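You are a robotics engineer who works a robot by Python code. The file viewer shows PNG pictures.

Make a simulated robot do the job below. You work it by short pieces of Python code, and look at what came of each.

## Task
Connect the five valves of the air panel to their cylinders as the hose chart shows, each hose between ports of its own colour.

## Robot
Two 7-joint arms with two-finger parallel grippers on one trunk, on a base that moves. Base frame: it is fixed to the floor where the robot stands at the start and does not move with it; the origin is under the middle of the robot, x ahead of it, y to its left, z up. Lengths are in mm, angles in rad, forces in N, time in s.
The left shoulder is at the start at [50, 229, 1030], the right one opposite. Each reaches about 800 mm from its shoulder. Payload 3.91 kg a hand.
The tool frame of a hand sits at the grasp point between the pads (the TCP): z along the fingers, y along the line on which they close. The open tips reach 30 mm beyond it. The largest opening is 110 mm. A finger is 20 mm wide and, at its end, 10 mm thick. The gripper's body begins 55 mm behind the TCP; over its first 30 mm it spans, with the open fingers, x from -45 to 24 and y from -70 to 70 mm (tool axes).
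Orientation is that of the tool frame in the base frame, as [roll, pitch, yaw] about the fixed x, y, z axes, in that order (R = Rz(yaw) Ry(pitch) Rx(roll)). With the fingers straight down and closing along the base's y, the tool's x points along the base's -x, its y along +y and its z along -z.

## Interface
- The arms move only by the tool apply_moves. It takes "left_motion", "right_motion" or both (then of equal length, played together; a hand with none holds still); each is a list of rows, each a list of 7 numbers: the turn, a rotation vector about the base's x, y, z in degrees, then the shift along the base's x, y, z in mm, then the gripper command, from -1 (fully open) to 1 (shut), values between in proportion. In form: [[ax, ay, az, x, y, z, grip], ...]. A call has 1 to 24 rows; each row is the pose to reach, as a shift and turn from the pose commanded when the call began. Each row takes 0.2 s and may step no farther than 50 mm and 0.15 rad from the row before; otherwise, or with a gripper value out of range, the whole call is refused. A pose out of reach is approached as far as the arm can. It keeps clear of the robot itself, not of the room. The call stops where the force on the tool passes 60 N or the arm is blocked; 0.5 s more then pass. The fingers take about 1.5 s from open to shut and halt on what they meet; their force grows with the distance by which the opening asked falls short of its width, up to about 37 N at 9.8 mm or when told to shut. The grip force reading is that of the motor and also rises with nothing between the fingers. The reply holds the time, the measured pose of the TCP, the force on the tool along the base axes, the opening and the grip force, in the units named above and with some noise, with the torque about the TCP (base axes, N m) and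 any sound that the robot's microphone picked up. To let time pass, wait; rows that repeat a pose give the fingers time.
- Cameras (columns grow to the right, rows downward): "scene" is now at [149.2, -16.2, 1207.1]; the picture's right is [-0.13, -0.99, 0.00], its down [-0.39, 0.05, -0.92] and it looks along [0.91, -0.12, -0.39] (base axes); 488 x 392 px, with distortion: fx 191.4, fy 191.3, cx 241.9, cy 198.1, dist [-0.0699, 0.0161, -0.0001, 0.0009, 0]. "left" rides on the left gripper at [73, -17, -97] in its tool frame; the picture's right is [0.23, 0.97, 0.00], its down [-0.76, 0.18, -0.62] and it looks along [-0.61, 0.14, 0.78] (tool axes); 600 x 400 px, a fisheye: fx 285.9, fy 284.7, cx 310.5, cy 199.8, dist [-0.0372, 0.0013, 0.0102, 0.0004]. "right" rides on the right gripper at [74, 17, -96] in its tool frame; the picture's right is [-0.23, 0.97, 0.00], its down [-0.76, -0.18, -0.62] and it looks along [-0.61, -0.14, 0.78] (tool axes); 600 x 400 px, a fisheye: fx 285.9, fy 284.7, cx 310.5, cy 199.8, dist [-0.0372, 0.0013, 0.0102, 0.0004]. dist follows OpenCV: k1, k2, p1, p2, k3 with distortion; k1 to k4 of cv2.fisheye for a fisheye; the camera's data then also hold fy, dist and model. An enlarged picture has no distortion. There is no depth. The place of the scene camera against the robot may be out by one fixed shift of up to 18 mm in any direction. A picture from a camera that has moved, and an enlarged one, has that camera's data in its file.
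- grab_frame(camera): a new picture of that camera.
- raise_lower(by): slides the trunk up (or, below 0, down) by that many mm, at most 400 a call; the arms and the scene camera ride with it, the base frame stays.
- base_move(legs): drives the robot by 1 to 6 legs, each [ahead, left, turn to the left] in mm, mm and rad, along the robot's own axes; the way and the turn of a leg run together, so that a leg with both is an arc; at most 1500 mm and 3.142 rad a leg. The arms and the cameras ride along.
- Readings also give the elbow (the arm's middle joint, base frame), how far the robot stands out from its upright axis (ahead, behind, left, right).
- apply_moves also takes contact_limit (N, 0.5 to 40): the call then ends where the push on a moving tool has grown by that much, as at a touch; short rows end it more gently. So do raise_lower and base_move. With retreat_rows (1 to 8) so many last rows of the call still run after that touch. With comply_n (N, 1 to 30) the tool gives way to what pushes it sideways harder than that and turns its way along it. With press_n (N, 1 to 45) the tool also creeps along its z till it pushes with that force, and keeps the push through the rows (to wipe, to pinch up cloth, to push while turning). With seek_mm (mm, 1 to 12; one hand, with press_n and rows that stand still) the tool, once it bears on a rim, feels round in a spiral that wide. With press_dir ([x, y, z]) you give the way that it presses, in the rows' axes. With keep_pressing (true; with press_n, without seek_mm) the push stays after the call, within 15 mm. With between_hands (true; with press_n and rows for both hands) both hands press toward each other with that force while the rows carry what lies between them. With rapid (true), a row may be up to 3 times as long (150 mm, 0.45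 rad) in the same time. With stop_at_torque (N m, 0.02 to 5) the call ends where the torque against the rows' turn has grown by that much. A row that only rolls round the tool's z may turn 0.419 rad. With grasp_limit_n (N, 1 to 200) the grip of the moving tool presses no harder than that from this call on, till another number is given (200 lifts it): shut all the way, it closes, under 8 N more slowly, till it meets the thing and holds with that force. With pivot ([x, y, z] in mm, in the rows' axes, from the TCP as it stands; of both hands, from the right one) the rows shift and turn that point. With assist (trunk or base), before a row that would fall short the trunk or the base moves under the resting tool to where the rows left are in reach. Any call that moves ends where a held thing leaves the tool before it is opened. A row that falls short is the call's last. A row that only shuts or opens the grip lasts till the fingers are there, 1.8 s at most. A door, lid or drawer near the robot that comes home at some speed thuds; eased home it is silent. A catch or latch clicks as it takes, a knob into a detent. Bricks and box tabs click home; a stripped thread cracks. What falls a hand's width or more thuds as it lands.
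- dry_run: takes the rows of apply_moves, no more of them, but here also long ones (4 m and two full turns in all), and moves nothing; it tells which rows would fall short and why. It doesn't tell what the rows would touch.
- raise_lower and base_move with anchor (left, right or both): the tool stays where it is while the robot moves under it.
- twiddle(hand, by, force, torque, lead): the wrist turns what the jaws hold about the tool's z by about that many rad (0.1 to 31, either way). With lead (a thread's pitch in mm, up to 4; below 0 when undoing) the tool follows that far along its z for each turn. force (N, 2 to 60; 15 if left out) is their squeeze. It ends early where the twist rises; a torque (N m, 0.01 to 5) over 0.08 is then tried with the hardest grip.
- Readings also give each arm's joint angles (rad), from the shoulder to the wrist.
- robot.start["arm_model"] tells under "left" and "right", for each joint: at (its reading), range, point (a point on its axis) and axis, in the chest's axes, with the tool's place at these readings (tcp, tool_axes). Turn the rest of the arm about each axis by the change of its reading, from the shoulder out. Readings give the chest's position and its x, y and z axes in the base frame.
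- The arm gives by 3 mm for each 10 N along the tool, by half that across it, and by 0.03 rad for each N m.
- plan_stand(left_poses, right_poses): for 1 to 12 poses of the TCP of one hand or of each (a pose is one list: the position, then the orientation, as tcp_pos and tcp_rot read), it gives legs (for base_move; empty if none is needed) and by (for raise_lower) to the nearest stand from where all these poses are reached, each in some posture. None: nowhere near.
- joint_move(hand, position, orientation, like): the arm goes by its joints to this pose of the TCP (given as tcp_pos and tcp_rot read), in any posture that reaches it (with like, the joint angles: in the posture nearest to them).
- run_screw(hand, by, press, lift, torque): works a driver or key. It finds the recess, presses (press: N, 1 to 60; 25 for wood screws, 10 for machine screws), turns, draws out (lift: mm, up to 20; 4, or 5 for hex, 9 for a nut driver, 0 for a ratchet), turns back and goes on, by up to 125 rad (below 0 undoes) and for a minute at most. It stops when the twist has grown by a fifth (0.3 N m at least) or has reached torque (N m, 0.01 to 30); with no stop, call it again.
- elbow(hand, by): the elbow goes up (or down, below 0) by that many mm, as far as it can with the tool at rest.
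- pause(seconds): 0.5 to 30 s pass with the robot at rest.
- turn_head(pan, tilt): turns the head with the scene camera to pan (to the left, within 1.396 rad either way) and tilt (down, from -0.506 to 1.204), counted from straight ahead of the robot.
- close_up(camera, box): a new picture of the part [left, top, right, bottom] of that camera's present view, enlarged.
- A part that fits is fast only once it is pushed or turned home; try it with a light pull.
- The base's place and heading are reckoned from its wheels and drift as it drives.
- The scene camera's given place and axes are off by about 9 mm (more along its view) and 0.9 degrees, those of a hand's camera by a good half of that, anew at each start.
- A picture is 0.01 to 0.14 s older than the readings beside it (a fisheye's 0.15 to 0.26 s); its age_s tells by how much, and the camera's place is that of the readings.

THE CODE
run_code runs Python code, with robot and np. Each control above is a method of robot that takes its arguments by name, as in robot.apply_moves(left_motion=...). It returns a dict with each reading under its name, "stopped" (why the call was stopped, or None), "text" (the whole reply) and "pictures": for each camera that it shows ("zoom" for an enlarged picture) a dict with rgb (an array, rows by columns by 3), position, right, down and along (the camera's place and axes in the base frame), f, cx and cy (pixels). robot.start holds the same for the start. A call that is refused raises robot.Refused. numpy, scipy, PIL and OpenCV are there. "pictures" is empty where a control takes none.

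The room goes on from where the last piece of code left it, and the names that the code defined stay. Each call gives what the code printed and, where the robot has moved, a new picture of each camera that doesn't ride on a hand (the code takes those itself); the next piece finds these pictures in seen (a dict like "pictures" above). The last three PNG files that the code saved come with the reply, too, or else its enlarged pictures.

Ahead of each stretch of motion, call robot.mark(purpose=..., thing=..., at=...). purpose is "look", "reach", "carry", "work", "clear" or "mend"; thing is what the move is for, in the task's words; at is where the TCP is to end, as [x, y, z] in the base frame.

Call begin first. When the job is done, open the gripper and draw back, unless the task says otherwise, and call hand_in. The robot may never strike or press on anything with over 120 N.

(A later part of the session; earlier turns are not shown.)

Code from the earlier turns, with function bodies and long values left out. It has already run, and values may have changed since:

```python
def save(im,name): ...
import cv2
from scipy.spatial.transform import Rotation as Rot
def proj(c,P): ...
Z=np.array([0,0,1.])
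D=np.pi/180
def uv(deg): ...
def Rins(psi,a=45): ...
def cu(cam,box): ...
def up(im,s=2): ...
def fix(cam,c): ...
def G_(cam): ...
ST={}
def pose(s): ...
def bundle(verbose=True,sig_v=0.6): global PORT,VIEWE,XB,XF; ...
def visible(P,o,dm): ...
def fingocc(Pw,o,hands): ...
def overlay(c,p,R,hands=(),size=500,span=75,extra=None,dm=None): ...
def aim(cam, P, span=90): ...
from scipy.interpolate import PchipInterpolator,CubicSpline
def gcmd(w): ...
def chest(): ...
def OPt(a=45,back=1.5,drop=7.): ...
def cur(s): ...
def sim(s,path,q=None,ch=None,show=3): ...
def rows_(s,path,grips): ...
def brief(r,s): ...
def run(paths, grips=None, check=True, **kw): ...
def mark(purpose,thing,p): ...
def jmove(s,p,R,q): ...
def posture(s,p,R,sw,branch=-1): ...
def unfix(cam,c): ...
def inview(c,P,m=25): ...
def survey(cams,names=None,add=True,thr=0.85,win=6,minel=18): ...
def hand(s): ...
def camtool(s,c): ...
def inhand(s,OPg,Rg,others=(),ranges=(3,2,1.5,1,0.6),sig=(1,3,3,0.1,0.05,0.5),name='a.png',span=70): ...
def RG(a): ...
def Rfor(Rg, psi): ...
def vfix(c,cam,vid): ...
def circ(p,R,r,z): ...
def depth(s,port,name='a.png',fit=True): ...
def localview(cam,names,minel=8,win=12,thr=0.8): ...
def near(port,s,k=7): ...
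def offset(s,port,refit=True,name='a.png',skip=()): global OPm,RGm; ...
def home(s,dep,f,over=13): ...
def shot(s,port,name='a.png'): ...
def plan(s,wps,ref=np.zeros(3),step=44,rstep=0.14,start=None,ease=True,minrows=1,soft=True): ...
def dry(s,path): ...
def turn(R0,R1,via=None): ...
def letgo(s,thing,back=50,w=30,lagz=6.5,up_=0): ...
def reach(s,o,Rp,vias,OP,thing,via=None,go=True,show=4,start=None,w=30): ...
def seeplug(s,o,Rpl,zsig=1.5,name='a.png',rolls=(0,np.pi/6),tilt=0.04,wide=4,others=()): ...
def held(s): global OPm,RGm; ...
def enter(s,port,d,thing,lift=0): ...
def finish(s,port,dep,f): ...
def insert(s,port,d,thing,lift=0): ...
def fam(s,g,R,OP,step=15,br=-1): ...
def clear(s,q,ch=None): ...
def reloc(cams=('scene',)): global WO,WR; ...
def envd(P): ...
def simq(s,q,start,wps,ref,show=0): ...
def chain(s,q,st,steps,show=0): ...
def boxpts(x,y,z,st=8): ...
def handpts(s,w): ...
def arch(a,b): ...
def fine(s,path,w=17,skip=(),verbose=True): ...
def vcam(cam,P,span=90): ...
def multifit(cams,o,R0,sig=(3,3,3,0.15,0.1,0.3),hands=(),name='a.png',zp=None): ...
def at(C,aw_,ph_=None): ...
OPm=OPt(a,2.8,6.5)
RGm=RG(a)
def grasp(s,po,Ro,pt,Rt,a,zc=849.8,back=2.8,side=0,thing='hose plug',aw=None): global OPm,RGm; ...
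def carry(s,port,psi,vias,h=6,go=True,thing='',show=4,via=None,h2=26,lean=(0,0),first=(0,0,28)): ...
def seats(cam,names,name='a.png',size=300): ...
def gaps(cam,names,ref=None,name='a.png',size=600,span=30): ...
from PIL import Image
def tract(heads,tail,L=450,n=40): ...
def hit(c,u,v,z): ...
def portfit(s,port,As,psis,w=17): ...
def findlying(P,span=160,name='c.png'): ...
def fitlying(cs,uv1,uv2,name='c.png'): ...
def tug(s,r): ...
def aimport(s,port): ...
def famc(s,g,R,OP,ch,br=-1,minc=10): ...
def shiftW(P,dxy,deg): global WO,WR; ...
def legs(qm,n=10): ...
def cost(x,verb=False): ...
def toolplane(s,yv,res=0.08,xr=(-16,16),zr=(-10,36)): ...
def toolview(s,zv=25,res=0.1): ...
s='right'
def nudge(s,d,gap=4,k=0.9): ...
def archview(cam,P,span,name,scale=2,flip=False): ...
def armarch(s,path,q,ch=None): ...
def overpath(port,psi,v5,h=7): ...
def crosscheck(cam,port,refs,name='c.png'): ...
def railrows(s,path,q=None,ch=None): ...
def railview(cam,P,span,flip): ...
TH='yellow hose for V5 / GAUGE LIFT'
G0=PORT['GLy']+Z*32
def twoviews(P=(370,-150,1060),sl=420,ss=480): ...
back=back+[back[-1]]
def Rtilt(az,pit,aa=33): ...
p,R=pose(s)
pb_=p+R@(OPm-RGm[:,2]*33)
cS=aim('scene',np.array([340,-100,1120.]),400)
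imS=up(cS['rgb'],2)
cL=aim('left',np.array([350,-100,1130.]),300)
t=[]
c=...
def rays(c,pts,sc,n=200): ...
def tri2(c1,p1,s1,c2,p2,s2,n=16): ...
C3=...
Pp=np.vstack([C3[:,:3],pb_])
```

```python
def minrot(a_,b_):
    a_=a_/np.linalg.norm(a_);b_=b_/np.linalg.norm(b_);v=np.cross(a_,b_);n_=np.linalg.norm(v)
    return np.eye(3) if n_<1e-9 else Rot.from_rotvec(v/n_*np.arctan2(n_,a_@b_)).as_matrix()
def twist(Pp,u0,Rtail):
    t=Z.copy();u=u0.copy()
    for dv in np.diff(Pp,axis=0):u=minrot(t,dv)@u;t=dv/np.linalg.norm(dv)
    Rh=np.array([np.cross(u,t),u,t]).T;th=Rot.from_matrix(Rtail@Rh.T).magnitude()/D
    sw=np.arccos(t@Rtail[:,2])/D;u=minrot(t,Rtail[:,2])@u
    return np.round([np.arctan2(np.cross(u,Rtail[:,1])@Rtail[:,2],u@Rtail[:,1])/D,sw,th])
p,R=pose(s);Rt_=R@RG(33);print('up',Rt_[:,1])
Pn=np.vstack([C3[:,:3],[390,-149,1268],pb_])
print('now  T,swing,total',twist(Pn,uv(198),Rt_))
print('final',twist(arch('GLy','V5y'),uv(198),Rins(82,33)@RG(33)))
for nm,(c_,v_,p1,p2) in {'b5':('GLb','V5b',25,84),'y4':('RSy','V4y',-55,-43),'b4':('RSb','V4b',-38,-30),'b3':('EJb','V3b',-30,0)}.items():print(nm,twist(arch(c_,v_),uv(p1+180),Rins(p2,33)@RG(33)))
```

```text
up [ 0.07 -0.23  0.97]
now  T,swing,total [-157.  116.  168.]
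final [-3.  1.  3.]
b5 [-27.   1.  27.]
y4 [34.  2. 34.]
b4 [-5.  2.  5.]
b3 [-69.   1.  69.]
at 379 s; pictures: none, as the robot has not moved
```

```python
P_=np.array([370,-150,1060.]);cL2=aim('left',P_,420);cS2=aim('scene',P_,480)
pl=[(262,530),(300,495),(360,452),(420,405),(450,360),(454,310),(435,255),(400,215),(360,178),(330,145),(325,120),(340,106),(355,107)]
pl=[(899-u,899-v) for u,v in pl]
ps=[(280,612),(310,570),(370,535),(440,510),(510,485),(560,445),(581,405),(572,355),(550,315),(541,275),(548,240),(562,230)]
C2=tri2(cL2,pl,1.5,cS2,ps,2,n=22);print(C2.round().astype(int).tolist())
print(np.linalg.norm(np.diff(C2[:,:3],axis=0),axis=1).sum())
print('hooked',twist(C2[:,:3],uv(198),back[-1][1]@RG(33)))
```

```text
[[295, -41, 956, 1], [298, -48, 976, 0], [301, -57, 991, 0], [303, -69, 1002, 0], [305, -82, 1011, 0], [307, -96, 1019, 0], [309, -112, 1025, 0], [312, -129, 1030, 0], [317, -147, 1034, 0], [324, -167, 1037, 0], [333, -183, 1039, 0], [345, -198, 1044, 0], [358, -210, 1048, 0], [373, -219, 1049, 0], [387, -223, 1052, 0], [404, -227, 1049, 0], [422, -231, 1047, 0], [442, -235, 1043, 0], [461, -231, 1045, 0], [474, -219, 1062, 0], [482, -212, 1089, 0], [466, -208, 1113, 0]]
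410.9293833951568
hooked [ 49. 129. 134.]
at 379 s; pictures: 1871_zoom.png, 1873_zoom.png
```

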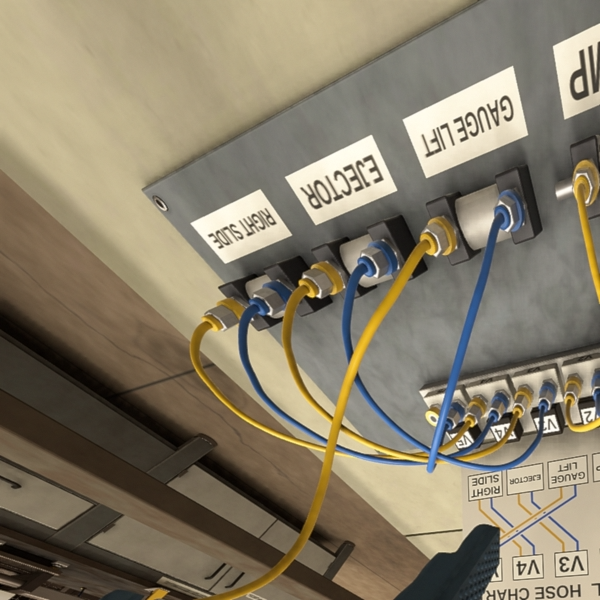

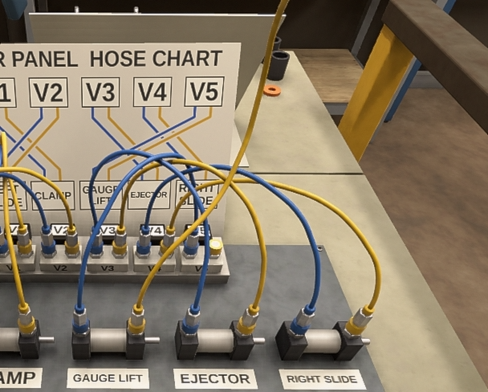

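```python
def Rsr(az,el,rho,aa=33):
    R_=Rtilt(az,-el,aa);sd=R_@RG(aa)[:,2];return Rot.from_rotvec(sd*rho*D).as_matrix()@R_
pc,Rc=cur(s)
for az,el,rho in[(305,35,70),(305,45,85),(305,50,100)]:
    R6=Rsr(az,el,rho);sd=R6@RGm[:,2];bk=G0+378*(np.cos(60*D)*uv(305)+np.sin(60*D)*Z);T6=turn(Rc,R6)
    ref=OPm-RGm[:,2]*33
    p6=plan(s,[(bk,R6)],ref,rstep=.147,step=36);print(az,el,rho,bk.round(),R6[:,2],twist(np.array([G0,G0+Z*20,bk]),uv(198),R6@RG(33)));q6_=sim(s,p6,show=4);armarch(s,p6,np.array(ST[s+'_joint angles']))
```

```text
305 35 70 [ 402. -194. 1284.] [ 1.   -0.05  0.08] [-3. 23. 24.]
3 [ 378. -170. 1307.] [ 2.2   0.53 -1.87  1.63  1.43 -1.54 -0.94] [ 102. -361. 1440.] 0.0
7 [ 380. -188. 1301.] [ 2.2   0.74 -2.    2.04  0.79 -1.32 -0.63] [  74. -416. 1418.] 0.0
11 [ 384. -204. 1293.] [ 2.05  0.89 -2.13  2.17 -0.   -1.26 -0.35] [  64. -450. 1370.] 0.0
13 [ 384. -205. 1292.] [ 2.04  0.89 -2.14  2.16 -0.04 -1.26 -0.33] [  64. -452. 1367.] 0.0
rows 14 clear {'table': 368, 'rail': 207, 'wall': 605, 'chart': 307, 'panel': 293, 'self': 74} err 0.1
   arm-arch []
305 45 85 [ 402. -194. 1284.] [0.93 0.12 0.33] [12. 13. 18.]
3 [ 377. -168. 1307.] [ 2.2   0.54 -1.86  1.64  1.43 -1.53 -0.95] [ 100. -365. 1439.] 0.0
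7 [ 377. -184. 1301.] [ 2.19  0.77 -1.98  2.06  0.78 -1.28 -0.65] [  70. -423. 1413.] 0.0
11 [ 381. -201. 1292.] [ 1.99  0.95 -2.1   2.17 -0.16 -1.17 -0.33] [  56. -463. 1351.] 0.0
15 [ 385. -208. 1288.] [ 1.87  0.98 -2.12  2.1  -0.59 -1.15 -0.15] [  55. -470. 1326.] 0.0
rows 16 clear {'table': 316, 'rail': 163, 'wall': 605, 'chart': 307, 'panel': 249, 'self': 75} err 0.1
   arm-arch []
305 50 100 [ 402. -194. 1284.] [0.81 0.28 0.51] [27.  8. 28.]
3 [ 376. -168. 1306.] [ 2.2   0.57 -1.85  1.67  1.42 -1.49 -0.95] [  97. -373. 1436.] 0.0
7 [ 377. -184. 1300.] [ 2.16  0.84 -1.96  2.09  0.71 -1.2  -0.65] [  63. -439. 1399.] 0.0
11 [ 381. -200. 1291.] [ 1.88  1.03 -2.01  2.16 -0.33 -1.01 -0.26] [  43. -478. 1326.] 0.0
15 [ 387. -211. 1284.] [ 1.66  1.04 -1.99  1.96 -1.07 -1.05  0.16] [  48. -479. 1289.] 0.2
16 [ 387. -211. 1284.] [ 1.66  1.04 -1.99  1.96 -1.07 -1.05  0.17] [  48. -479. 1289.] 0.0
rows 17 clear {'table': 279, 'rail': 125, 'wall': 606, 'chart': 282, 'panel': 207, 'self': 75} err 0.2
   arm-arch []
at 379 s; pictures: none, as the robot has not moved
```

```python
R6=Rsr(305,40,75);bk=G0+378*(np.cos(61*D)*uv(303)+np.sin(61*D)*Z);ref=OPm-RGm[:,2]*33
p6=plan(s,[(bk,R6)],ref,rstep=.147,step=36);sim(s,p6,show=0)
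mark('mend',TH,p6[-1][0]);r=run({s:p6})
p,R=pose(s);pb_=p+R@ref
twoviews(P=(350,-130,1130),sl=380,ss=520)
cS=aim('scene',pb_+[0,0,-20],110);save(up(cS['rgb'],1.5) if False else cS['rgb'],'c.png')
```

```text
rows 14 clear {'table': 351, 'rail': 194, 'wall': 605, 'chart': 308, 'panel': 286, 'self': 75} err 0.1
right t 381.9 tcp [ 373.9 -202.4 1294.6] F [-0.1 -0.6 -0.4] w 17.1 gf 37.1 q [ 2.    0.93 -2.14  2.2  -0.23 -1.26 -0.31] el [  57. -462. 1354.] ch [-175.5    7.7 1278.3] stop None
  >> right joints allow a turn about the tool's z of: [5.411, -2.967]
   err [-1.5  2.4  0.5] [ 0.33 -0.02 -0.18]
at 382 s; pictures: scene, a.png, b.png, c.png
```

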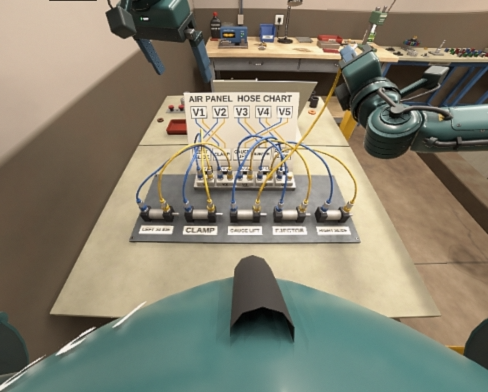

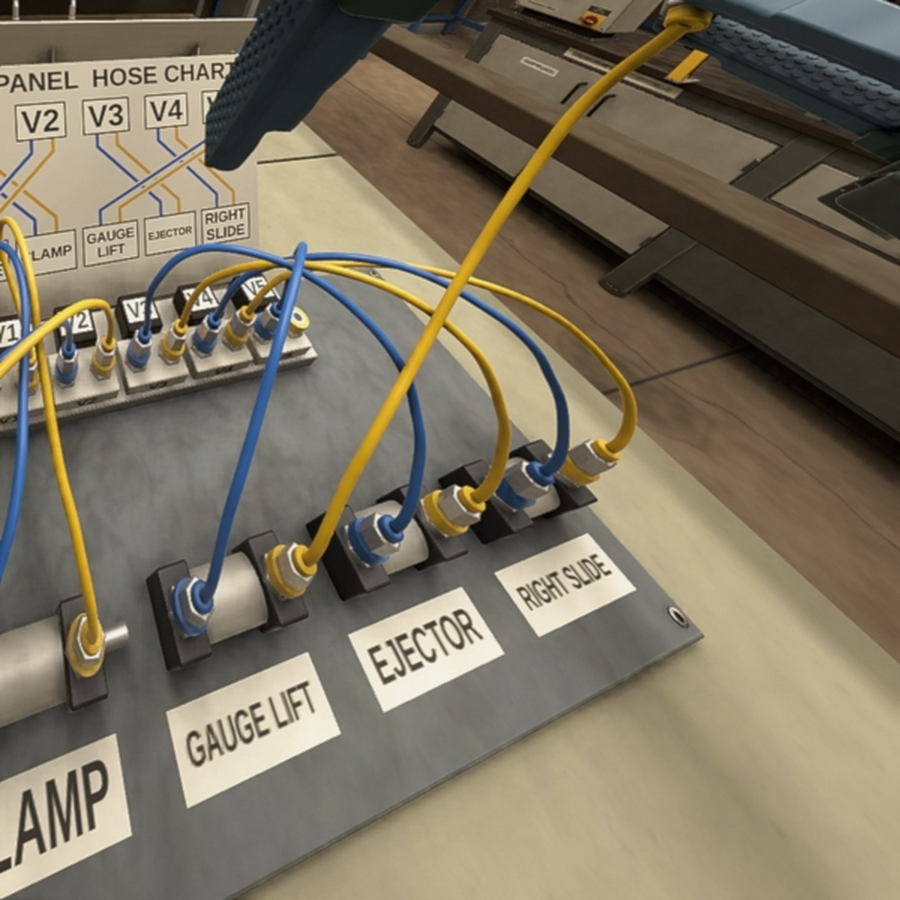

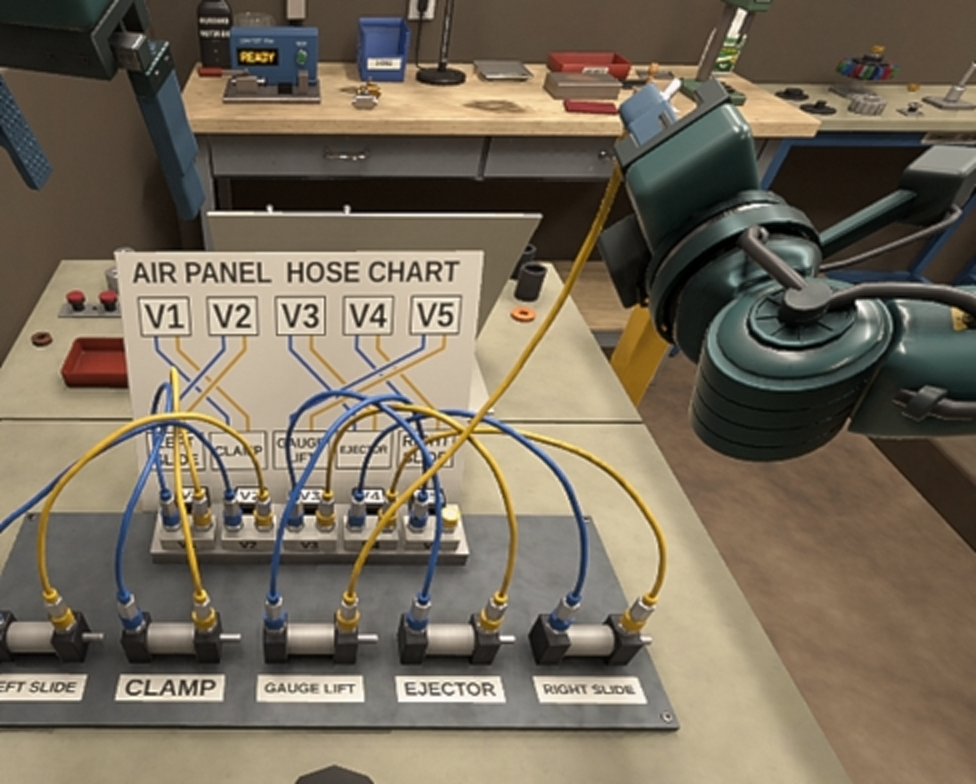

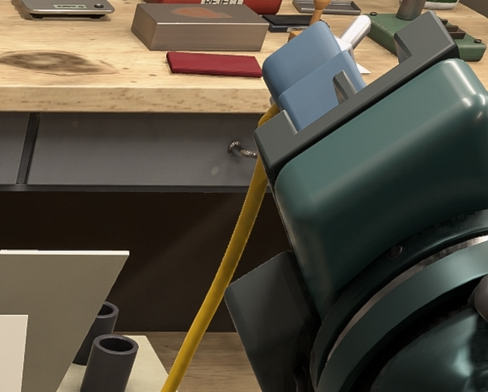

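```python
b0=G_('left');u=proj(b0,pb_)[0];print(u,ST['right_torque'])
cL=fix('left',cu('left',[max(0,u[0]-45),max(0,u[1]-45),u[0]+55,u[1]+55]));im=cv2.resize(cL['rgb'],(900,900),interpolation=cv2.INTER_CUBIC)
for t in range(0,60,6):
    q_=proj(cL,pb_-R@RGm[:,2]*t)[0]*1.5;cv2.circle(im,(int(q_[0]),int(q_[1])),3,(255,0,0),-1)
save(im[::-1,::-1].copy(),'a.png')
c=aim('right',pb_,90);im=cv2.resize(c['rgb'],(900,900),interpolation=cv2.INTER_CUBIC)
for t in range(0,40,6):
    q_=proj(c,pb_-R@RGm[:,2]*t)[0]*1.5;cv2.circle(im,(int(q_[0]),int(q_[1])),3,(255,0,0),-1)
save(im[::-1,::-1].copy(),'b.png')
```

```text
[ 30.28 216.58] [0.06, 0.01, 0.0]
at 382 s; pictures: a.png, b.png
```

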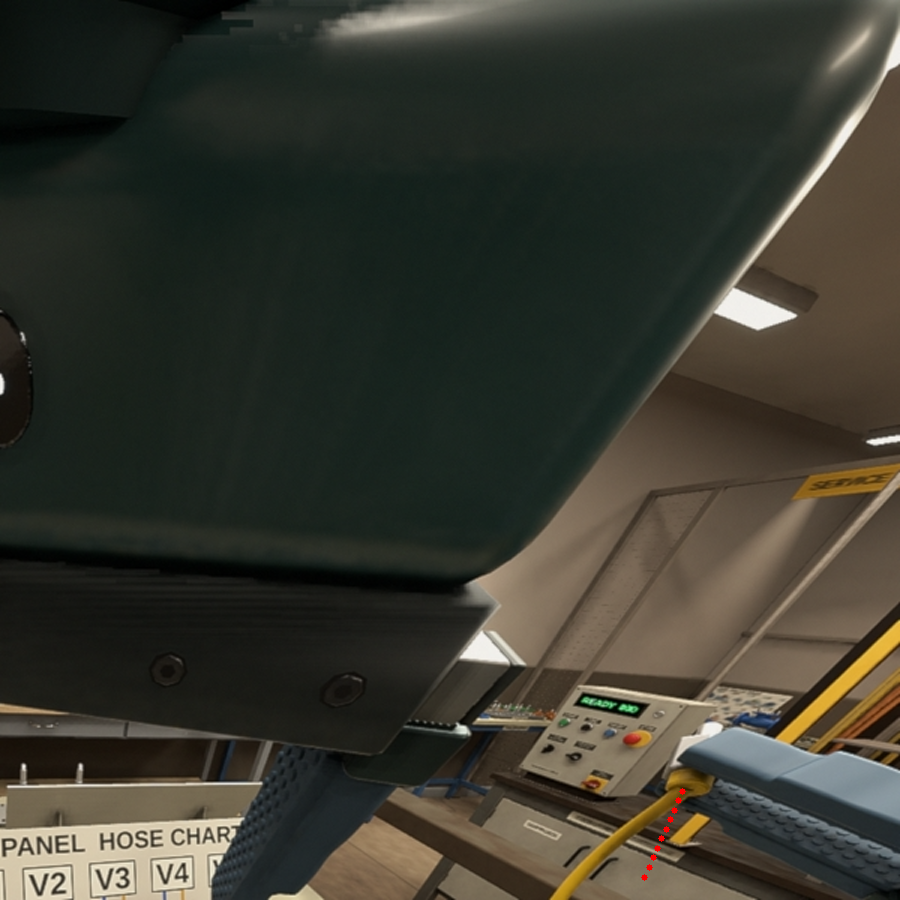

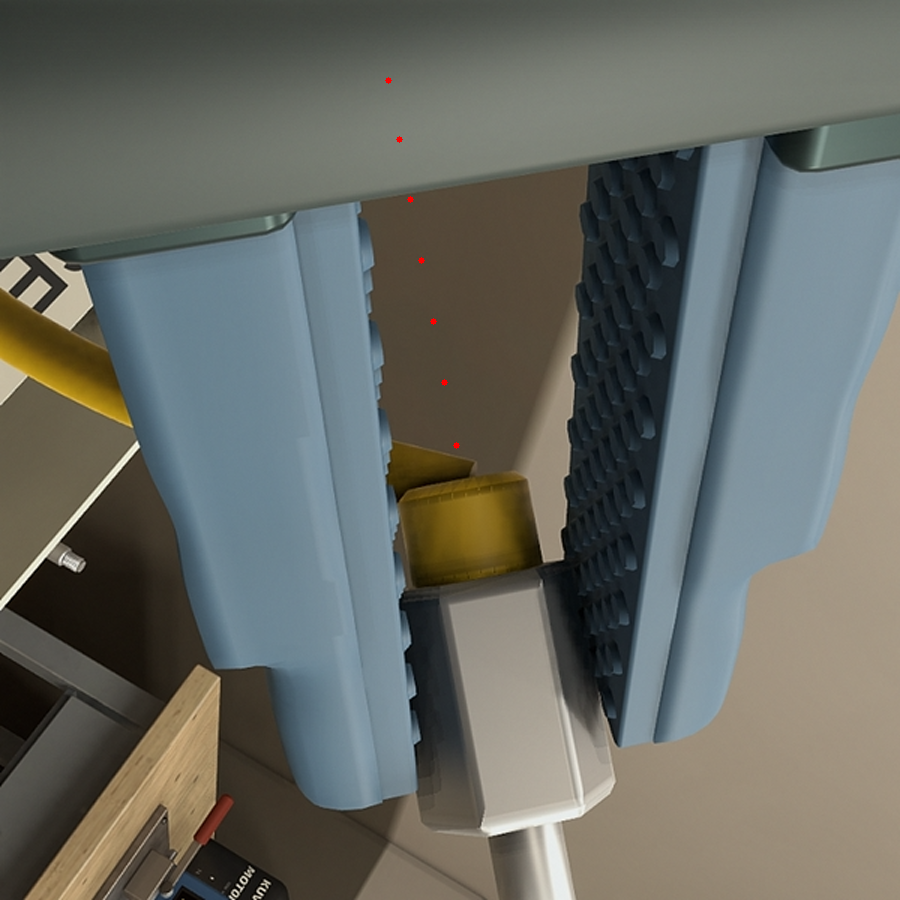

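```python
cS=aim('scene',np.array([360,-110,1050.]),260);save(up(cS['rgb'],2),'a.png')
cL=aim('left',np.array([360,-110,1050.]),200);Image.fromarray(cL['rgb'][::-1,::-1]).resize((1200,1200),Image.LANCZOS).save('b.png');print(cL['rgb'].shape)
```

```text
(600, 600, 3)
at 382 s; pictures: a.png, b.png
```

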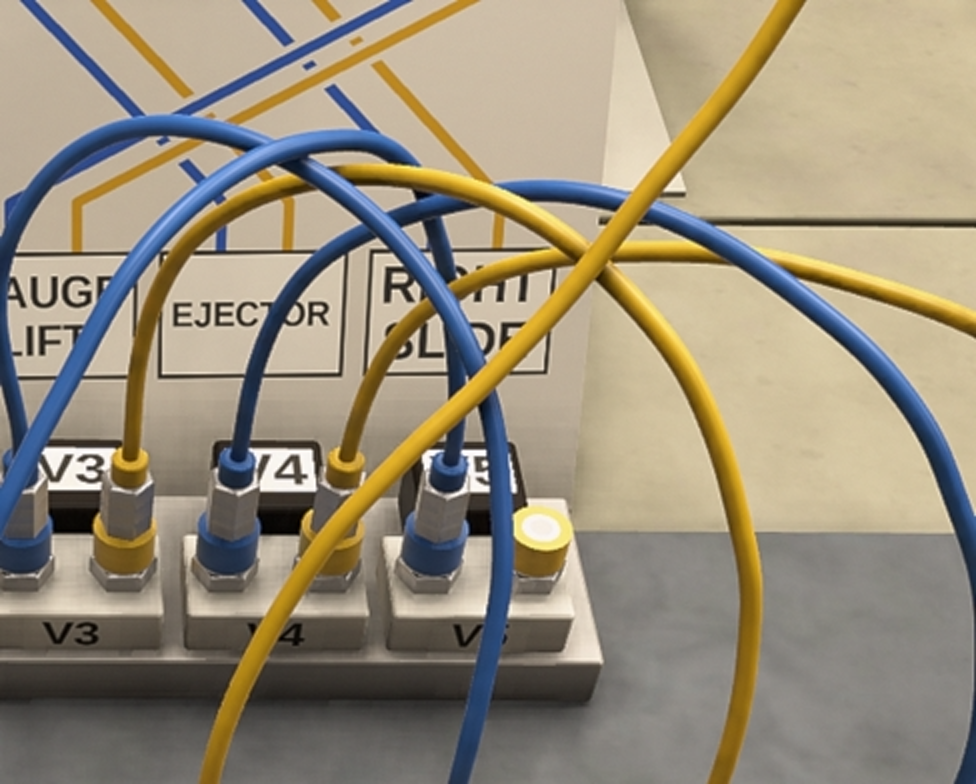

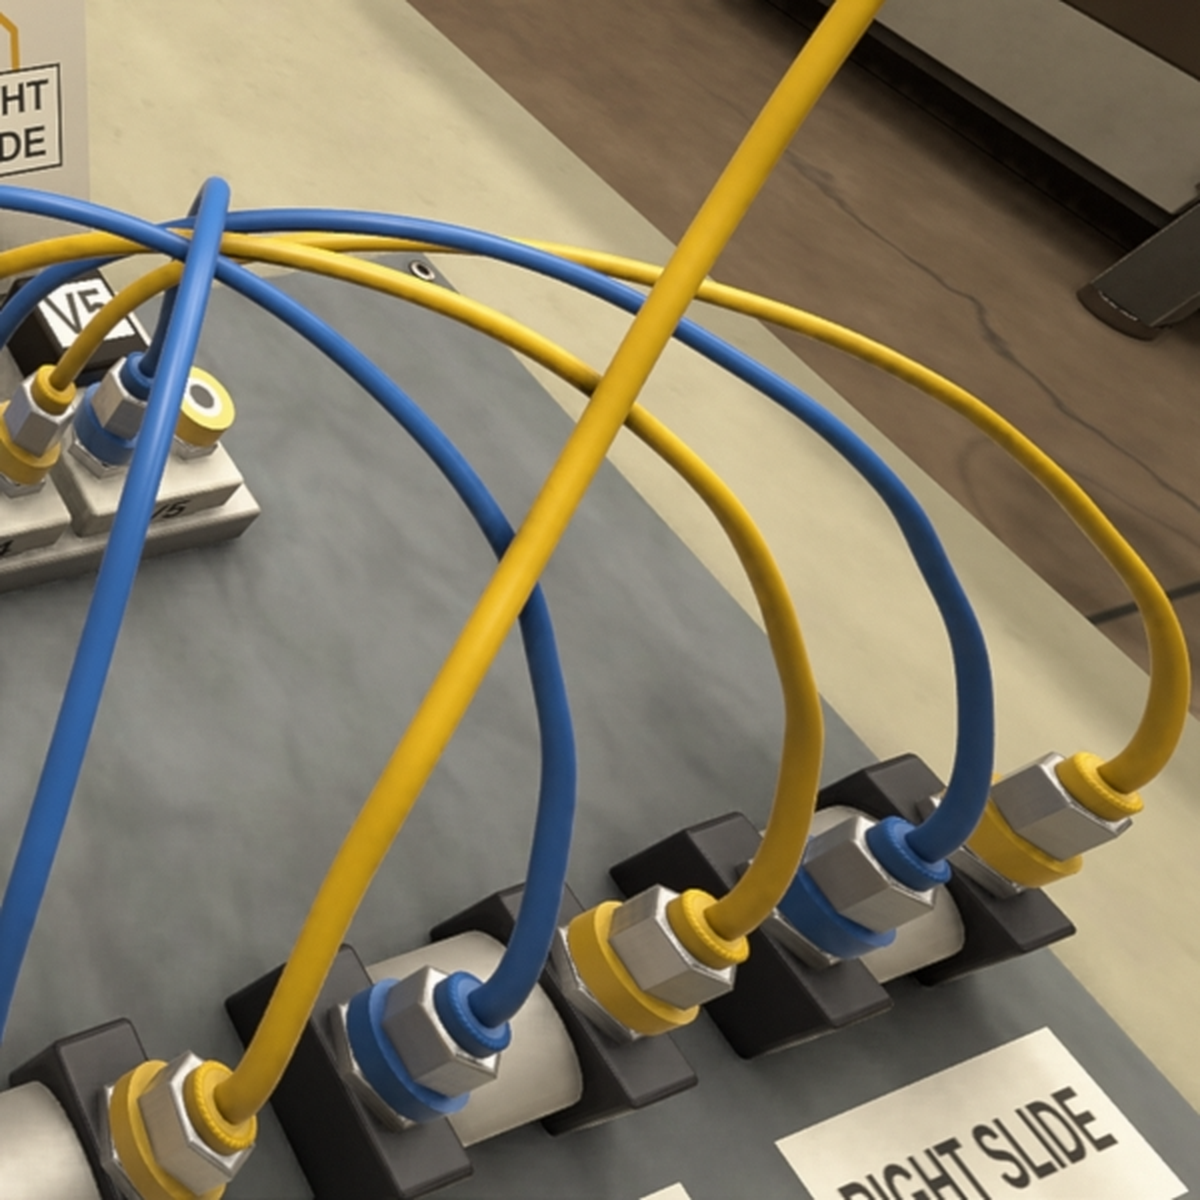

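```python
F_=lambda L:[(1199-u,1199-v) for u,v in L]
tr={}
tr['mine']=tri2(cL,F_([(240,1100),(300,990),(345,880),(430,735),(520,575),(610,410),(690,270),(770,135),(850,0)]),2,cS,[(205,790),(225,720),(275,620),(340,520),(410,455),(485,385),(590,265),(680,150),(750,65),(800,-10),(850,-120)],2,n=12)
tr['V3b']=tri2(cL,F_([(520,980),(550,870),(558,770),(540,630),(490,515),(410,410),(310,325),(220,265),(120,222),(0,195)]),2,cS,[(455,820),(470,750),(492,650),(503,560),(495,440),(465,345),(420,265),(360,200),(290,160),(220,133),(150,125),(80,150),(30,200)],2,n=12)
tr['V3y']=tri2(cL,F_([(770,880),(800,770),(800,700),(770,590),(710,485),(600,390),(480,315),(360,268),(230,245),(100,243)]),2,cS,[(712,820),(735,730),(752,620),(740,500),(700,385),(650,315),(590,255),(500,205),(420,178),(340,175),(260,195),(190,235)],2,n=12)
tr['V4b']=tri2(cL,F_([(975,760),(975,680),(940,570),(880,475),(780,390),(660,315),(540,260),(420,228),(300,218),(200,225)]),2,cS,[(965,790),(985,660),(975,550),(935,430),(860,340),(770,270),(680,222),(590,195),(510,193),(420,212),(330,250),(275,310)],2,n=12)
for k,v in tr.items():print(k,v.round().astype(int).tolist())
from scipy.spatial.distance import cdist
def dens(P):return np.vstack([np.linspace(a_,b_,8) for a_,b_ in zip(P[:-1],P[1:])])
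for k in('V3b','V3y','V4b'):
    M=cdist(dens(tr['mine'][:,:3]),dens(tr[k][:,:3]));i,j=np.unravel_index(M.argmin(),M.shape);print(k,M.min().round(1),dens(tr[k][:,:3])[j].round())
```

```text
mine [[294, -39, 962, 0], [302, -45, 993, 0], [312, -55, 1013, 0], [320, -66, 1034, 0], [329, -82, 1050, 0], [339, -100, 1063, 0], [349, -116, 1079, 0], [358, -132, 1097, 0], [367, -146, 1116, 0], [377, -161, 1135, 0], [385, -173, 1156, 0], [391, -179, 1180, 2]]
V3b [[295, -112, 973, 0], [305, -114, 998, 0], [316, -116, 1019, 0], [310, -5, 1165, 0], [339, -110, 1057, 0], [333, -29, 1150, 0], [366, -95, 1081, 0], [381, -89, 1083, 0], [391, -69, 1096, 0], [409, -62, 1090, 0], [419, -43, 1092, 0], [432, -24, 1087, 0]]
V3y [[296, -185, 980, 0], [296, -34, 1159, 0], [304, -47, 1158, 0], [315, -63, 1152, 0], [328, -82, 1140, 0], [345, -104, 1121, 0], [363, -120, 1102, 0], [390, -152, 1064, 0], [392, -109, 1091, 0], [402, -90, 1090, 0], [412, -71, 1084, 0], [424, -55, 1070, 0]]
V4b [[293, -65, 1156, 0], [301, -80, 1155, 0], [327, -239, 1038, 0], [324, -116, 1140, 0], [338, -137, 1125, 0], [355, -157, 1106, 0], [373, -170, 1090, 0], [388, -165, 1085, 0], [399, -148, 1086, 0], [410, -133, 1080, 0], [420, -115, 1072, 0], [430, -98, 1058, 0]]
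V3b 6.3 [ 339.  -99. 1071.]
V3y 10.9 [ 367. -124. 1097.]
V4b 17.6 [ 350. -152. 1112.]
at 382 s; pictures: none, as the robot has not moved
```

```python
AZ=321
def bkp(u,z,az=AZ):return np.r_[(G0+uv(az)*u)[:2],z]
ref=OPm-RGm[:,2]*33
w1=[(bkp(222,1250,315),Rsr(315,40,66)),(bkp(272,1182),Rsr(AZ,32,56)),(bkp(290,1120),Rsr(AZ,18,50))]
p7=plan(s,w1,ref,rstep=.147,step=30);q7=sim(s,p7,show=2);fine(s,p7,17);armarch(s,p7,np.array(ST[s+'_joint angles']))
R5=Rfor(RGm,82);hv=PORT['V5y']+Z*(13+8+33)
w2=[(bkp(278,1085,319),Rsr(319,-25,52)),(bkp(252,1045,317),Rsr(319,-62,55)),(bkp(218,1003,317),Rsr(319,-86,57)),(hv,R5)]
p8=plan(s,w2,ref,start=p7[-1],rstep=.147,step=30);q8=sim(s,p8+[(p8[-1][0]-Z*25,R5)],q=q7,show=2);fine(s,p8+[(p8[-1][0]-Z*20,R5)],17,skip=('V5y',));armarch(s,p8,q7)
print([int(np.linalg.norm(p+R@ref-G0)) for p,R in p7+p8])
for i,pp_ in enumerate(p8):
    fo=fine(s,[pp_],17,skip=('V5y',),verbose=False);print(i,{k:v[:2] for k,v in fo.items() if 'hose' in k and v[0]<15},end=' ')
```

```text
1 [ 413. -207. 1275.] [ 1.98  0.9  -2.17  2.05 -0.24 -1.08 -0.29] [  67. -454. 1350.] 0.0
3 [ 454. -212. 1242.] [ 1.94  0.84 -2.19  1.88 -0.21 -0.92 -0.27] [  83. -441. 1347.] 0.0
5 [ 487. -221. 1202.] [ 1.89  0.78 -2.21  1.72 -0.15 -0.78 -0.26] [  98. -427. 1341.] 0.0
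7 [ 505. -231. 1154.] [ 1.88  0.71 -2.26  1.6   0.08 -0.65 -0.29] [ 112. -412. 1340.] 0.0
9 [ 508. -235. 1135.] [ 1.87  0.69 -2.29  1.56  0.16 -0.6  -0.3 ] [ 116. -407. 1340.] 0.0
10 [ 508. -235. 1135.] [ 1.87  0.69 -2.29  1.56  0.17 -0.6  -0.3 ] [ 116. -407. 1340.] 0.0
rows 11 clear {'table': 245, 'rail': 189, 'wall': 709, 'chart': 183, 'panel': 187, 'self': 118} err 0.0
   fine {}
   arm-arch []
1 [ 507. -237. 1125.] [ 1.94  0.66 -2.37  1.5   0.46 -0.42 -0.34] [ 116. -400. 1357.] 0.1
3 [ 504. -239. 1111.] [ 2.03  0.57 -2.57  1.41  1.16 -0.17 -0.68] [ 121. -378. 1383.] 0.0
5 [ 498. -241. 1094.] [ 1.84  0.7  -2.22  1.27  2.02 -0.4  -1.57] [ 117. -408. 1333.] 0.0
7 [ 490. -240. 1075.] [ 1.68  0.72 -2.01  1.12  2.28 -0.64 -1.75] [ 120. -411. 1297.] 0.0
9 [ 479. -235. 1053.] [ 1.55  0.68 -1.89  0.96  2.48 -0.84 -1.82] [ 127. -402. 1268.] 0.0
11 [ 464. -224. 1024.] [ 1.43  0.62 -1.82  0.78  2.65 -1.03 -1.82] [ 135. -385. 1236.] 0.0
13 [ 443. -201.  988.] [ 1.3   0.55 -1.76  0.66  2.77 -1.15 -1.8 ] [ 138. -368. 1203.] 0.0
15 [ 434. -188.  975.] [ 1.27  0.55 -1.75  0.69  2.79 -1.13 -1.81] [ 136. -366. 1193.] 0.0
17 [ 434. -188.  949.] [ 1.21  0.49 -1.74  0.56  2.81 -1.17 -1.87] [ 139. -349. 1176.] 0.0
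rows 18 clear {'table': 64, 'rail': 94, 'wall': 746, 'chart': 76, 'panel': 56, 'self': 95} err 0.1
   fine {'fing-port': (17, 'V5b', 17), 'fing-block': (15, '', 17), 'body-hose': (10, 'V4y', 14)}
   arm-arch []
[375, 372, 367, 363, 360, 355, 347, 339, 334, 333, 332, 330, 326, 321, 316, 310, 304, 298, 290, 281, 271, 260, 246, 230, 209, 196, 192, 192]
0 {} 1 {} 2 {} 3 {} 4 {} 5 {} 6 {} 7 {} 8 {} 9 {} 10 {} 11 {} 12 {} 13 {'body-hose': (11, 'V4y')} 14 {'body-hose': (10, 'V4y')} 15 {'body-hose': (12, 'V4y')} 16 {'body-hose': (12, 'V4y')}
at 382 s; pictures: none, as the robot has not moved
```

```python
w1=[(bkp(222,1250,315),Rsr(312,36,55)),(bkp(272,1182),Rsr(316,24,36)),(bkp(290,1120),Rsr(316,10,22))]
p7=plan(s,w1,ref,rstep=.147,step=30);q7=sim(s,p7,show=2);fine(s,p7,17);armarch(s,p7,np.array(ST[s+'_joint angles']))
w2=[(bkp(278,1085,319),Rsr(305,-28,20)),(bkp(252,1045,317),Rsr(290,-62,18)),(bkp(218,1003,317),Rsr(280,-86,16)),(hv,R5)]
p8=plan(s,w2,ref,start=p7[-1],rstep=.147,step=30);q8=sim(s,p8+[(p8[-1][0]-Z*25,R5)],q=q7,show=2);fine(s,p8+[(p8[-1][0]-Z*20,R5)],17,skip=('V5y',));armarch(s,p8,q7)
```

```text
1 [ 414. -205. 1276.] [ 2.03  0.84 -2.15  2.05  0.   -1.17 -0.42] [  76. -440. 1366.] 0.0
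3 [ 458. -208. 1244.] [ 2.04  0.71 -2.17  1.85  0.29 -1.06 -0.57] [  99. -412. 1378.] 0.0
5 [ 492. -217. 1203.] [ 2.01  0.6  -2.21  1.63  0.59 -0.96 -0.74] [ 120. -382. 1380.] 0.0
7 [ 510. -225. 1159.] [ 1.96  0.49 -2.23  1.41  0.99 -0.9  -1.03] [ 139. -353. 1375.] 0.0
9 [ 513. -228. 1142.] [ 1.93  0.46 -2.23  1.32  1.12 -0.91 -1.14] [ 146. -343. 1367.] 0.1
10 [ 513. -228. 1141.] [ 1.93  0.45 -2.23  1.32  1.13 -0.91 -1.15] [ 146. -343. 1367.] 0.0
rows 11 clear {'table': 294, 'rail': 197, 'wall': 688, 'chart': 161, 'panel': 225, 'self': 94} err 0.1
   fine {}
   arm-arch []
1 [ 512. -231. 1129.] [ 1.88  0.46 -2.15  1.18  1.42 -0.93 -1.34] [ 149. -344. 1355.] 0.0
3 [ 508. -235. 1112.] [ 1.79  0.45 -2.03  0.97  1.72 -1.04 -1.55] [ 156. -341. 1332.] 0.0
5 [ 501. -238. 1092.] [ 1.68  0.44 -1.91  0.76  1.95 -1.17 -1.68] [ 162. -335. 1305.] 0.0
7 [ 489. -236. 1070.] [ 1.58  0.43 -1.8   0.61  2.13 -1.26 -1.71] [ 164. -334. 1277.] 0.0
9 [ 474. -231. 1043.] [ 1.47  0.45 -1.69  0.51  2.3  -1.32 -1.72] [ 161. -337. 1246.] 0.0
11 [ 456. -215. 1009.] [ 1.32  0.49 -1.57  0.53  2.47 -1.29 -1.73] [ 148. -350. 1207.] 0.0
13 [ 436. -191.  978.] [ 1.2   0.55 -1.5   0.67  2.55 -1.18 -1.73] [ 131. -366. 1179.] 0.0
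15 [ 434. -188.  974.] [ 1.18  0.55 -1.5   0.69  2.56 -1.16 -1.73] [ 129. -367. 1176.] 0.0
16 [ 434. -188.  949.] [ 1.14  0.49 -1.49  0.56  2.57 -1.2  -1.8 ] [ 133. -350. 1163.] 0.0
rows 17 clear {'table': 64, 'rail': 99, 'wall': 694, 'chart': 76, 'panel': 56, 'self': 93} err 0.0
   fine {'fing-port': (17, 'V5b', 16), 'fing-block': (15, '', 16), 'body-hose': (10, 'V4y', 13)}
   arm-arch []
at 382 s; pictures: none, as the robot has not moved
```

```python
mark('mend',TH,p7[-1][0]);r=run({s:p7})
twoviews(P=(400,-150,1060),sl=300,ss=420)
```

```text
right t 384.4 tcp [ 513.5 -226.6 1141. ] F [0.6 0.4 0.1] w 17.1 gf 37.4 q [ 1.88  0.48 -2.14  1.32  1.06 -0.96 -1.16] el [ 150. -353. 1354.] ch [-175.8    7.6 1280.8] stop None
  >> right joints allow a turn about the tool's z of: [5.585, -1.92]
   err [ 0.   1.4 -0.1] [-0.12 -0.33 -0.24]
at 384 s; pictures: scene, a.png, b.png, c.png
```

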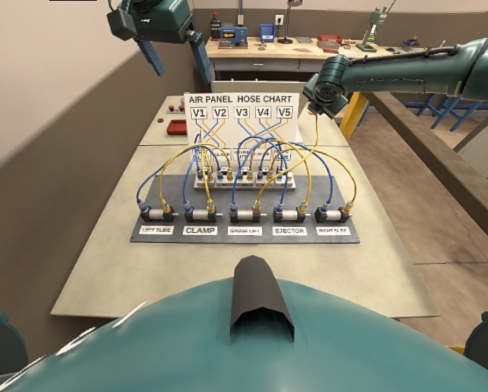

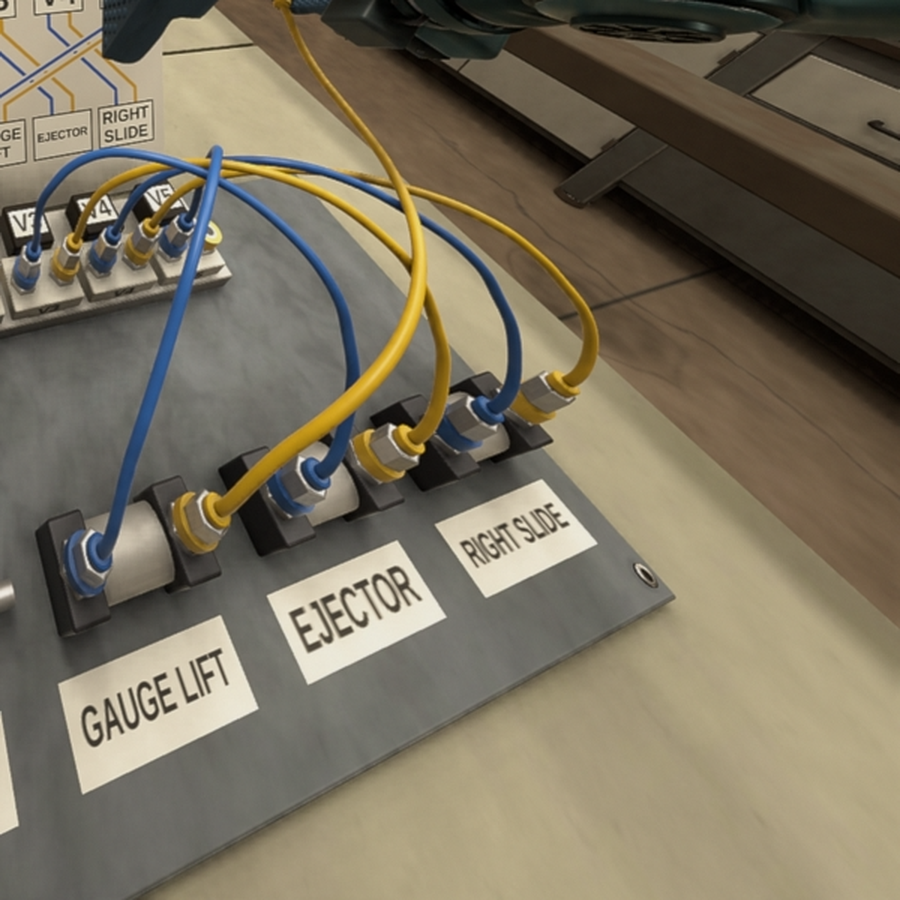

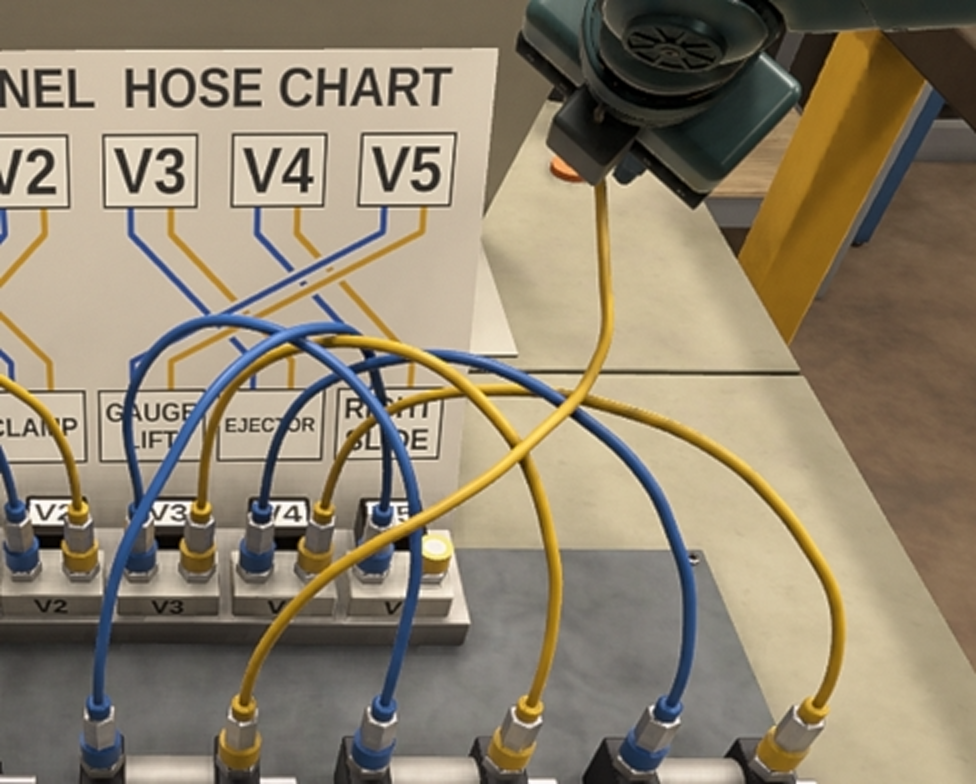

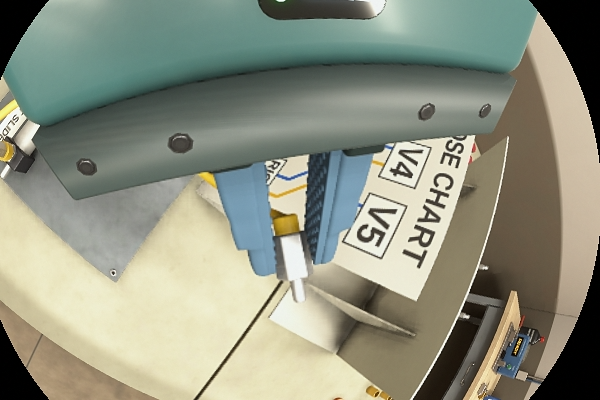

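```python
P_=np.array([400,-150,1060.]);cL=aim('left',P_,300);cS=aim('scene',P_,420)
pl=[(222,512),(260,470),(320,425),(380,370),(412,315),(418,260),(405,195),(370,138),(330,90),(298,42),(285,5)]
ps=[(244,702),(265,640),(310,590),(380,543),(450,502),(520,452),(575,400),(602,350),(606,290),(602,230),(600,180),(600,150)]
C4=tri2(cL,[(899-u,899-v) for u,v in pl],1.5,cS,ps,2,n=16);print(C4.round().astype(int).tolist())
p,R=pose(s);pb_=p+R@ref;print(pb_,-R@RGm[:,2]);Pp=np.vstack([C4[:-1,:3],pb_]);print(np.linalg.norm(np.diff(Pp,axis=0),axis=1).sum(),twist(Pp,uv(198),R@RG(33)))
def collar(cam,span,name,flip=True):
    c=aim(cam,pb_,span);k=900/c['rgb'].shape[1];im=cv2.resize(c['rgb'],None,fx=k,fy=k,interpolation=cv2.INTER_CUBIC)
    for t in range(0,50,6):
        q_=proj(c,pb_-R@RGm[:,2]*t)[0]*k;cv2.circle(im,(int(q_[0]),int(q_[1])),3,(255,0,0),-1)
    save(im[::-1,::-1].copy() if flip else im,name)
collar('left',120,'a.png');collar('right',100,'b.png')
```

```text
[[293, -39, 958, 0], [298, -45, 992, 0], [302, -55, 1016, 0], [304, -69, 1033, 0], [308, -85, 1047, 0], [312, -103, 1058, 0], [320, -123, 1067, 0], [331, -142, 1074, 0], [345, -162, 1079, 0], [364, -181, 1083, 0], [384, -197, 1085, 0], [409, -209, 1085, 0], [435, -217, 1085, 0], [464, -225, 1087, 0], [493, -227, 1097, 0], [519, -225, 1120, 0]]
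[ 519.34 -220.55 1119.93] [-0.69  0.69 -0.2 ]
401.9787202816757 [-76.  59.  94.]
at 384 s; pictures: a.png, b.png
```

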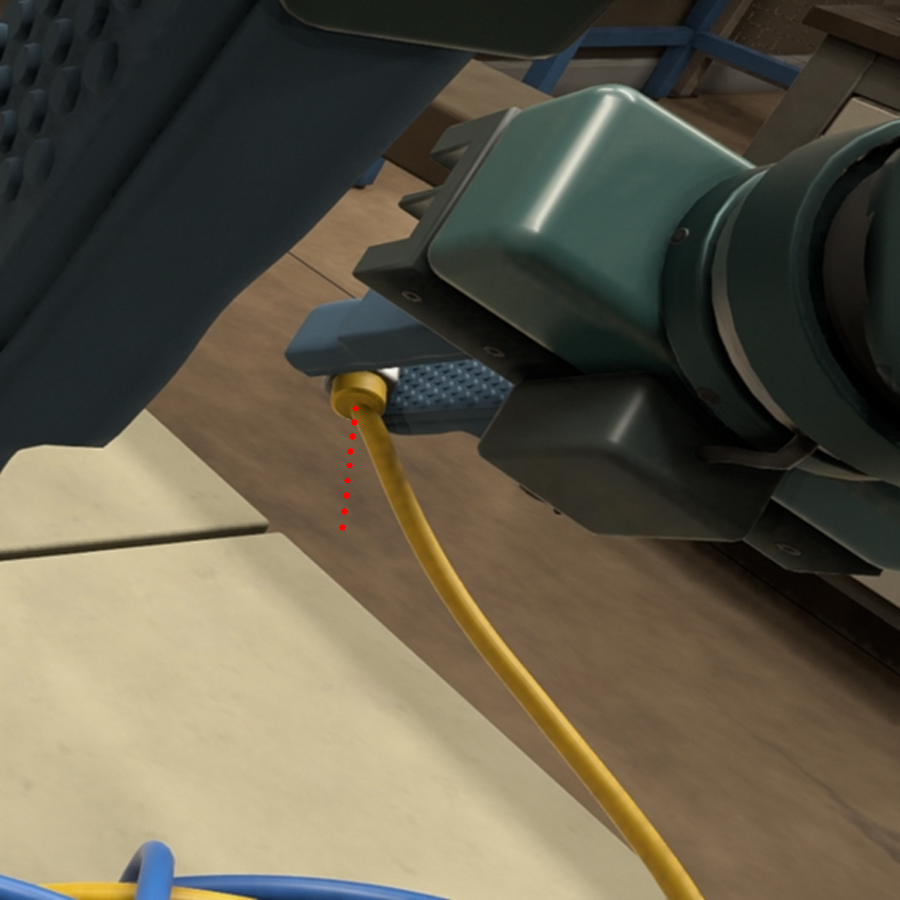

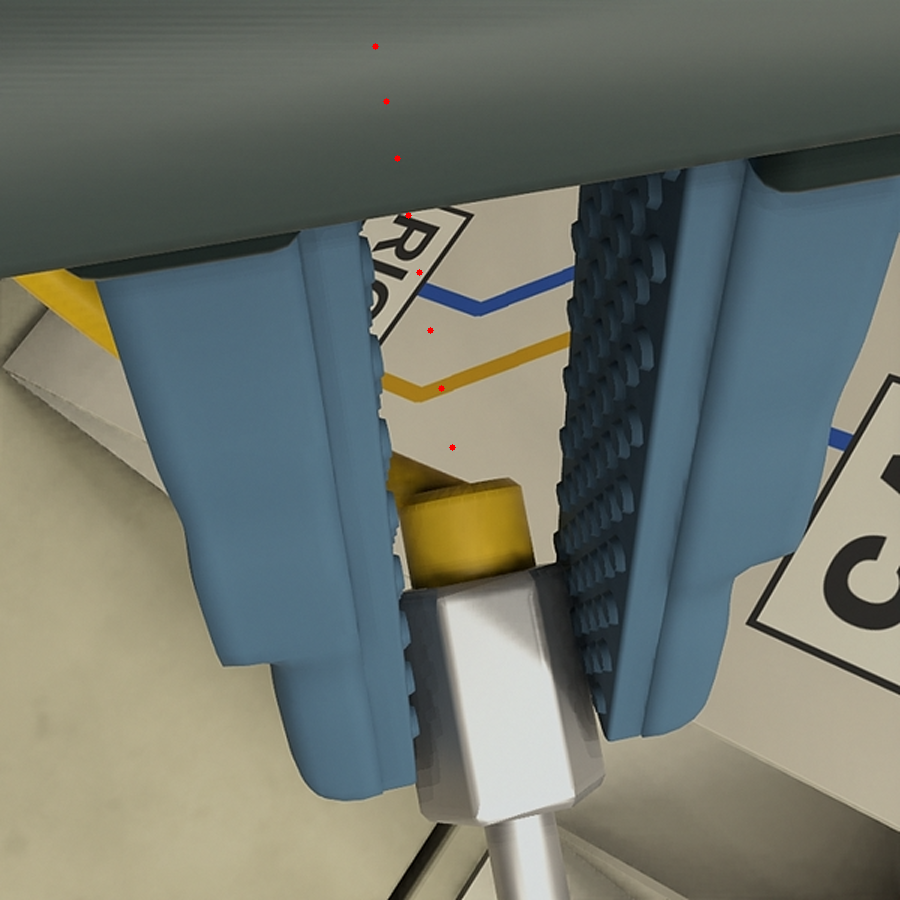

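```python
pc,Rc=cur(s);bdir=-Rc@RGm[:,2];e_=Pp[-2]-Pp[-1];e_/=np.linalg.norm(e_);print('end dir in tool',Rc.T@e_)
ax=np.cross(bdir,e_);ax/=np.linalg.norm(ax);R7=Rot.from_rotvec(ax*58*D).as_matrix()@Rc;print(ax,-R7@RGm[:,2],R7[:,2])
p9=plan(s,[(bkp(278,1165),R7)],ref,rstep=.147,step=30);q9=sim(s,p9,show=2);fine(s,p9,17);armarch(s,p9,np.array(ST[s+'_joint angles']))
```

```text
end dir in tool [-0.59  0.81 -0.05]
[-0.56 -0.36  0.75] [-0.75 -0.17 -0.64] [ 0.94  0.13 -0.31]
1 [ 511. -225. 1151.] [ 1.91  0.53 -2.19  1.42  0.9  -0.88 -1.19] [ 138. -363. 1363.] 0.0
3 [ 507. -221. 1163.] [ 1.95  0.58 -2.24  1.53  0.67 -0.79 -1.23] [ 127. -379. 1368.] 0.0
5 [ 503. -217. 1175.] [ 1.97  0.65 -2.27  1.6   0.43 -0.68 -1.27] [ 116. -396. 1369.] 0.0
7 [ 499. -215. 1184.] [ 1.98  0.7  -2.28  1.63  0.24 -0.58 -1.32] [ 106. -410. 1366.] 0.0
9 [ 499. -215. 1185.] [ 1.98  0.71 -2.28  1.63  0.22 -0.57 -1.33] [ 105. -412. 1365.] 0.0
rows 10 clear {'table': 296, 'rail': 217, 'wall': 689, 'chart': 167, 'panel': 228, 'self': 99} err 0.0
   fine {}
   arm-arch []
at 384 s; pictures: none, as the robot has not moved
```

```python
import inspect
print(cur('right'))
print(len(p9), [np.round(x[0]) for x in p9])
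print('w2', w2)
print('ref',ref,'G0',G0,'hv',hv)
```

```text
(array([ 513.49, -227.96, 1141.09]), array([[ 0.39, -0.6 ,  0.7 ],
       [-0.66, -0.71, -0.24],
       [ 0.64, -0.37, -0.67]]))
10 [array([ 512., -227., 1145.]), array([ 511., -225., 1151.]), array([ 509., -223., 1157.]), array([ 507., -221., 1163.]), array([ 505., -219., 1169.]), array([ 503., -217., 1175.]), array([ 500., -216., 1181.]), array([ 499., -215., 1184.]), array([ 499., -215., 1185.]), array([ 499., -215., 1185.])]
w2 [(array([ 503.63, -221.73, 1085.  ]), array([[ 0.41, -0.86,  0.3 ],
       [-0.91, -0.41,  0.07],
       [ 0.06, -0.3 , -0.95]])), (array([ 478.12, -211.2 , 1045.  ]), array([[ 0.13, -0.99,  0.09],
       [-0.86, -0.07,  0.51],
       [-0.5 , -0.15, -0.86]])), (array([ 453.26, -188.02, 1003.  ]), array([[-0.05, -0.99,  0.09],
       [-0.6 ,  0.1 ,  0.79],
       [-0.8 , -0.02, -0.6 ]])), (array([ 436.92, -165.79,  978.75]), array([[-0.07, -0.99,  0.12],
       [-0.52,  0.14,  0.84],
       [-0.85, -0.  , -0.53]]))]
ref [-15.38   0.02  16.68] G0 [293.82 -39.34 956.61] hv [ 436.92 -165.79  978.75]
at 384 s; pictures: none, as the robot has not moved
```

```python
s='right'
p,R=pose(s);pb_=p+R@ref
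twoviews()
print(p,pb_,R@RGm[:,2])
print(p9[-1][1]@RGm[:,2], p9[-1][0]+p9[-1][1]@ref)
```

```text
[ 513.49 -226.6  1141.  ] [ 519.34 -220.55 1119.93] [ 0.69 -0.69  0.2 ]
[0.75 0.17 0.64] [ 509.87 -214.29 1165.  ]
at 384 s; pictures: a.png, b.png, c.png
```

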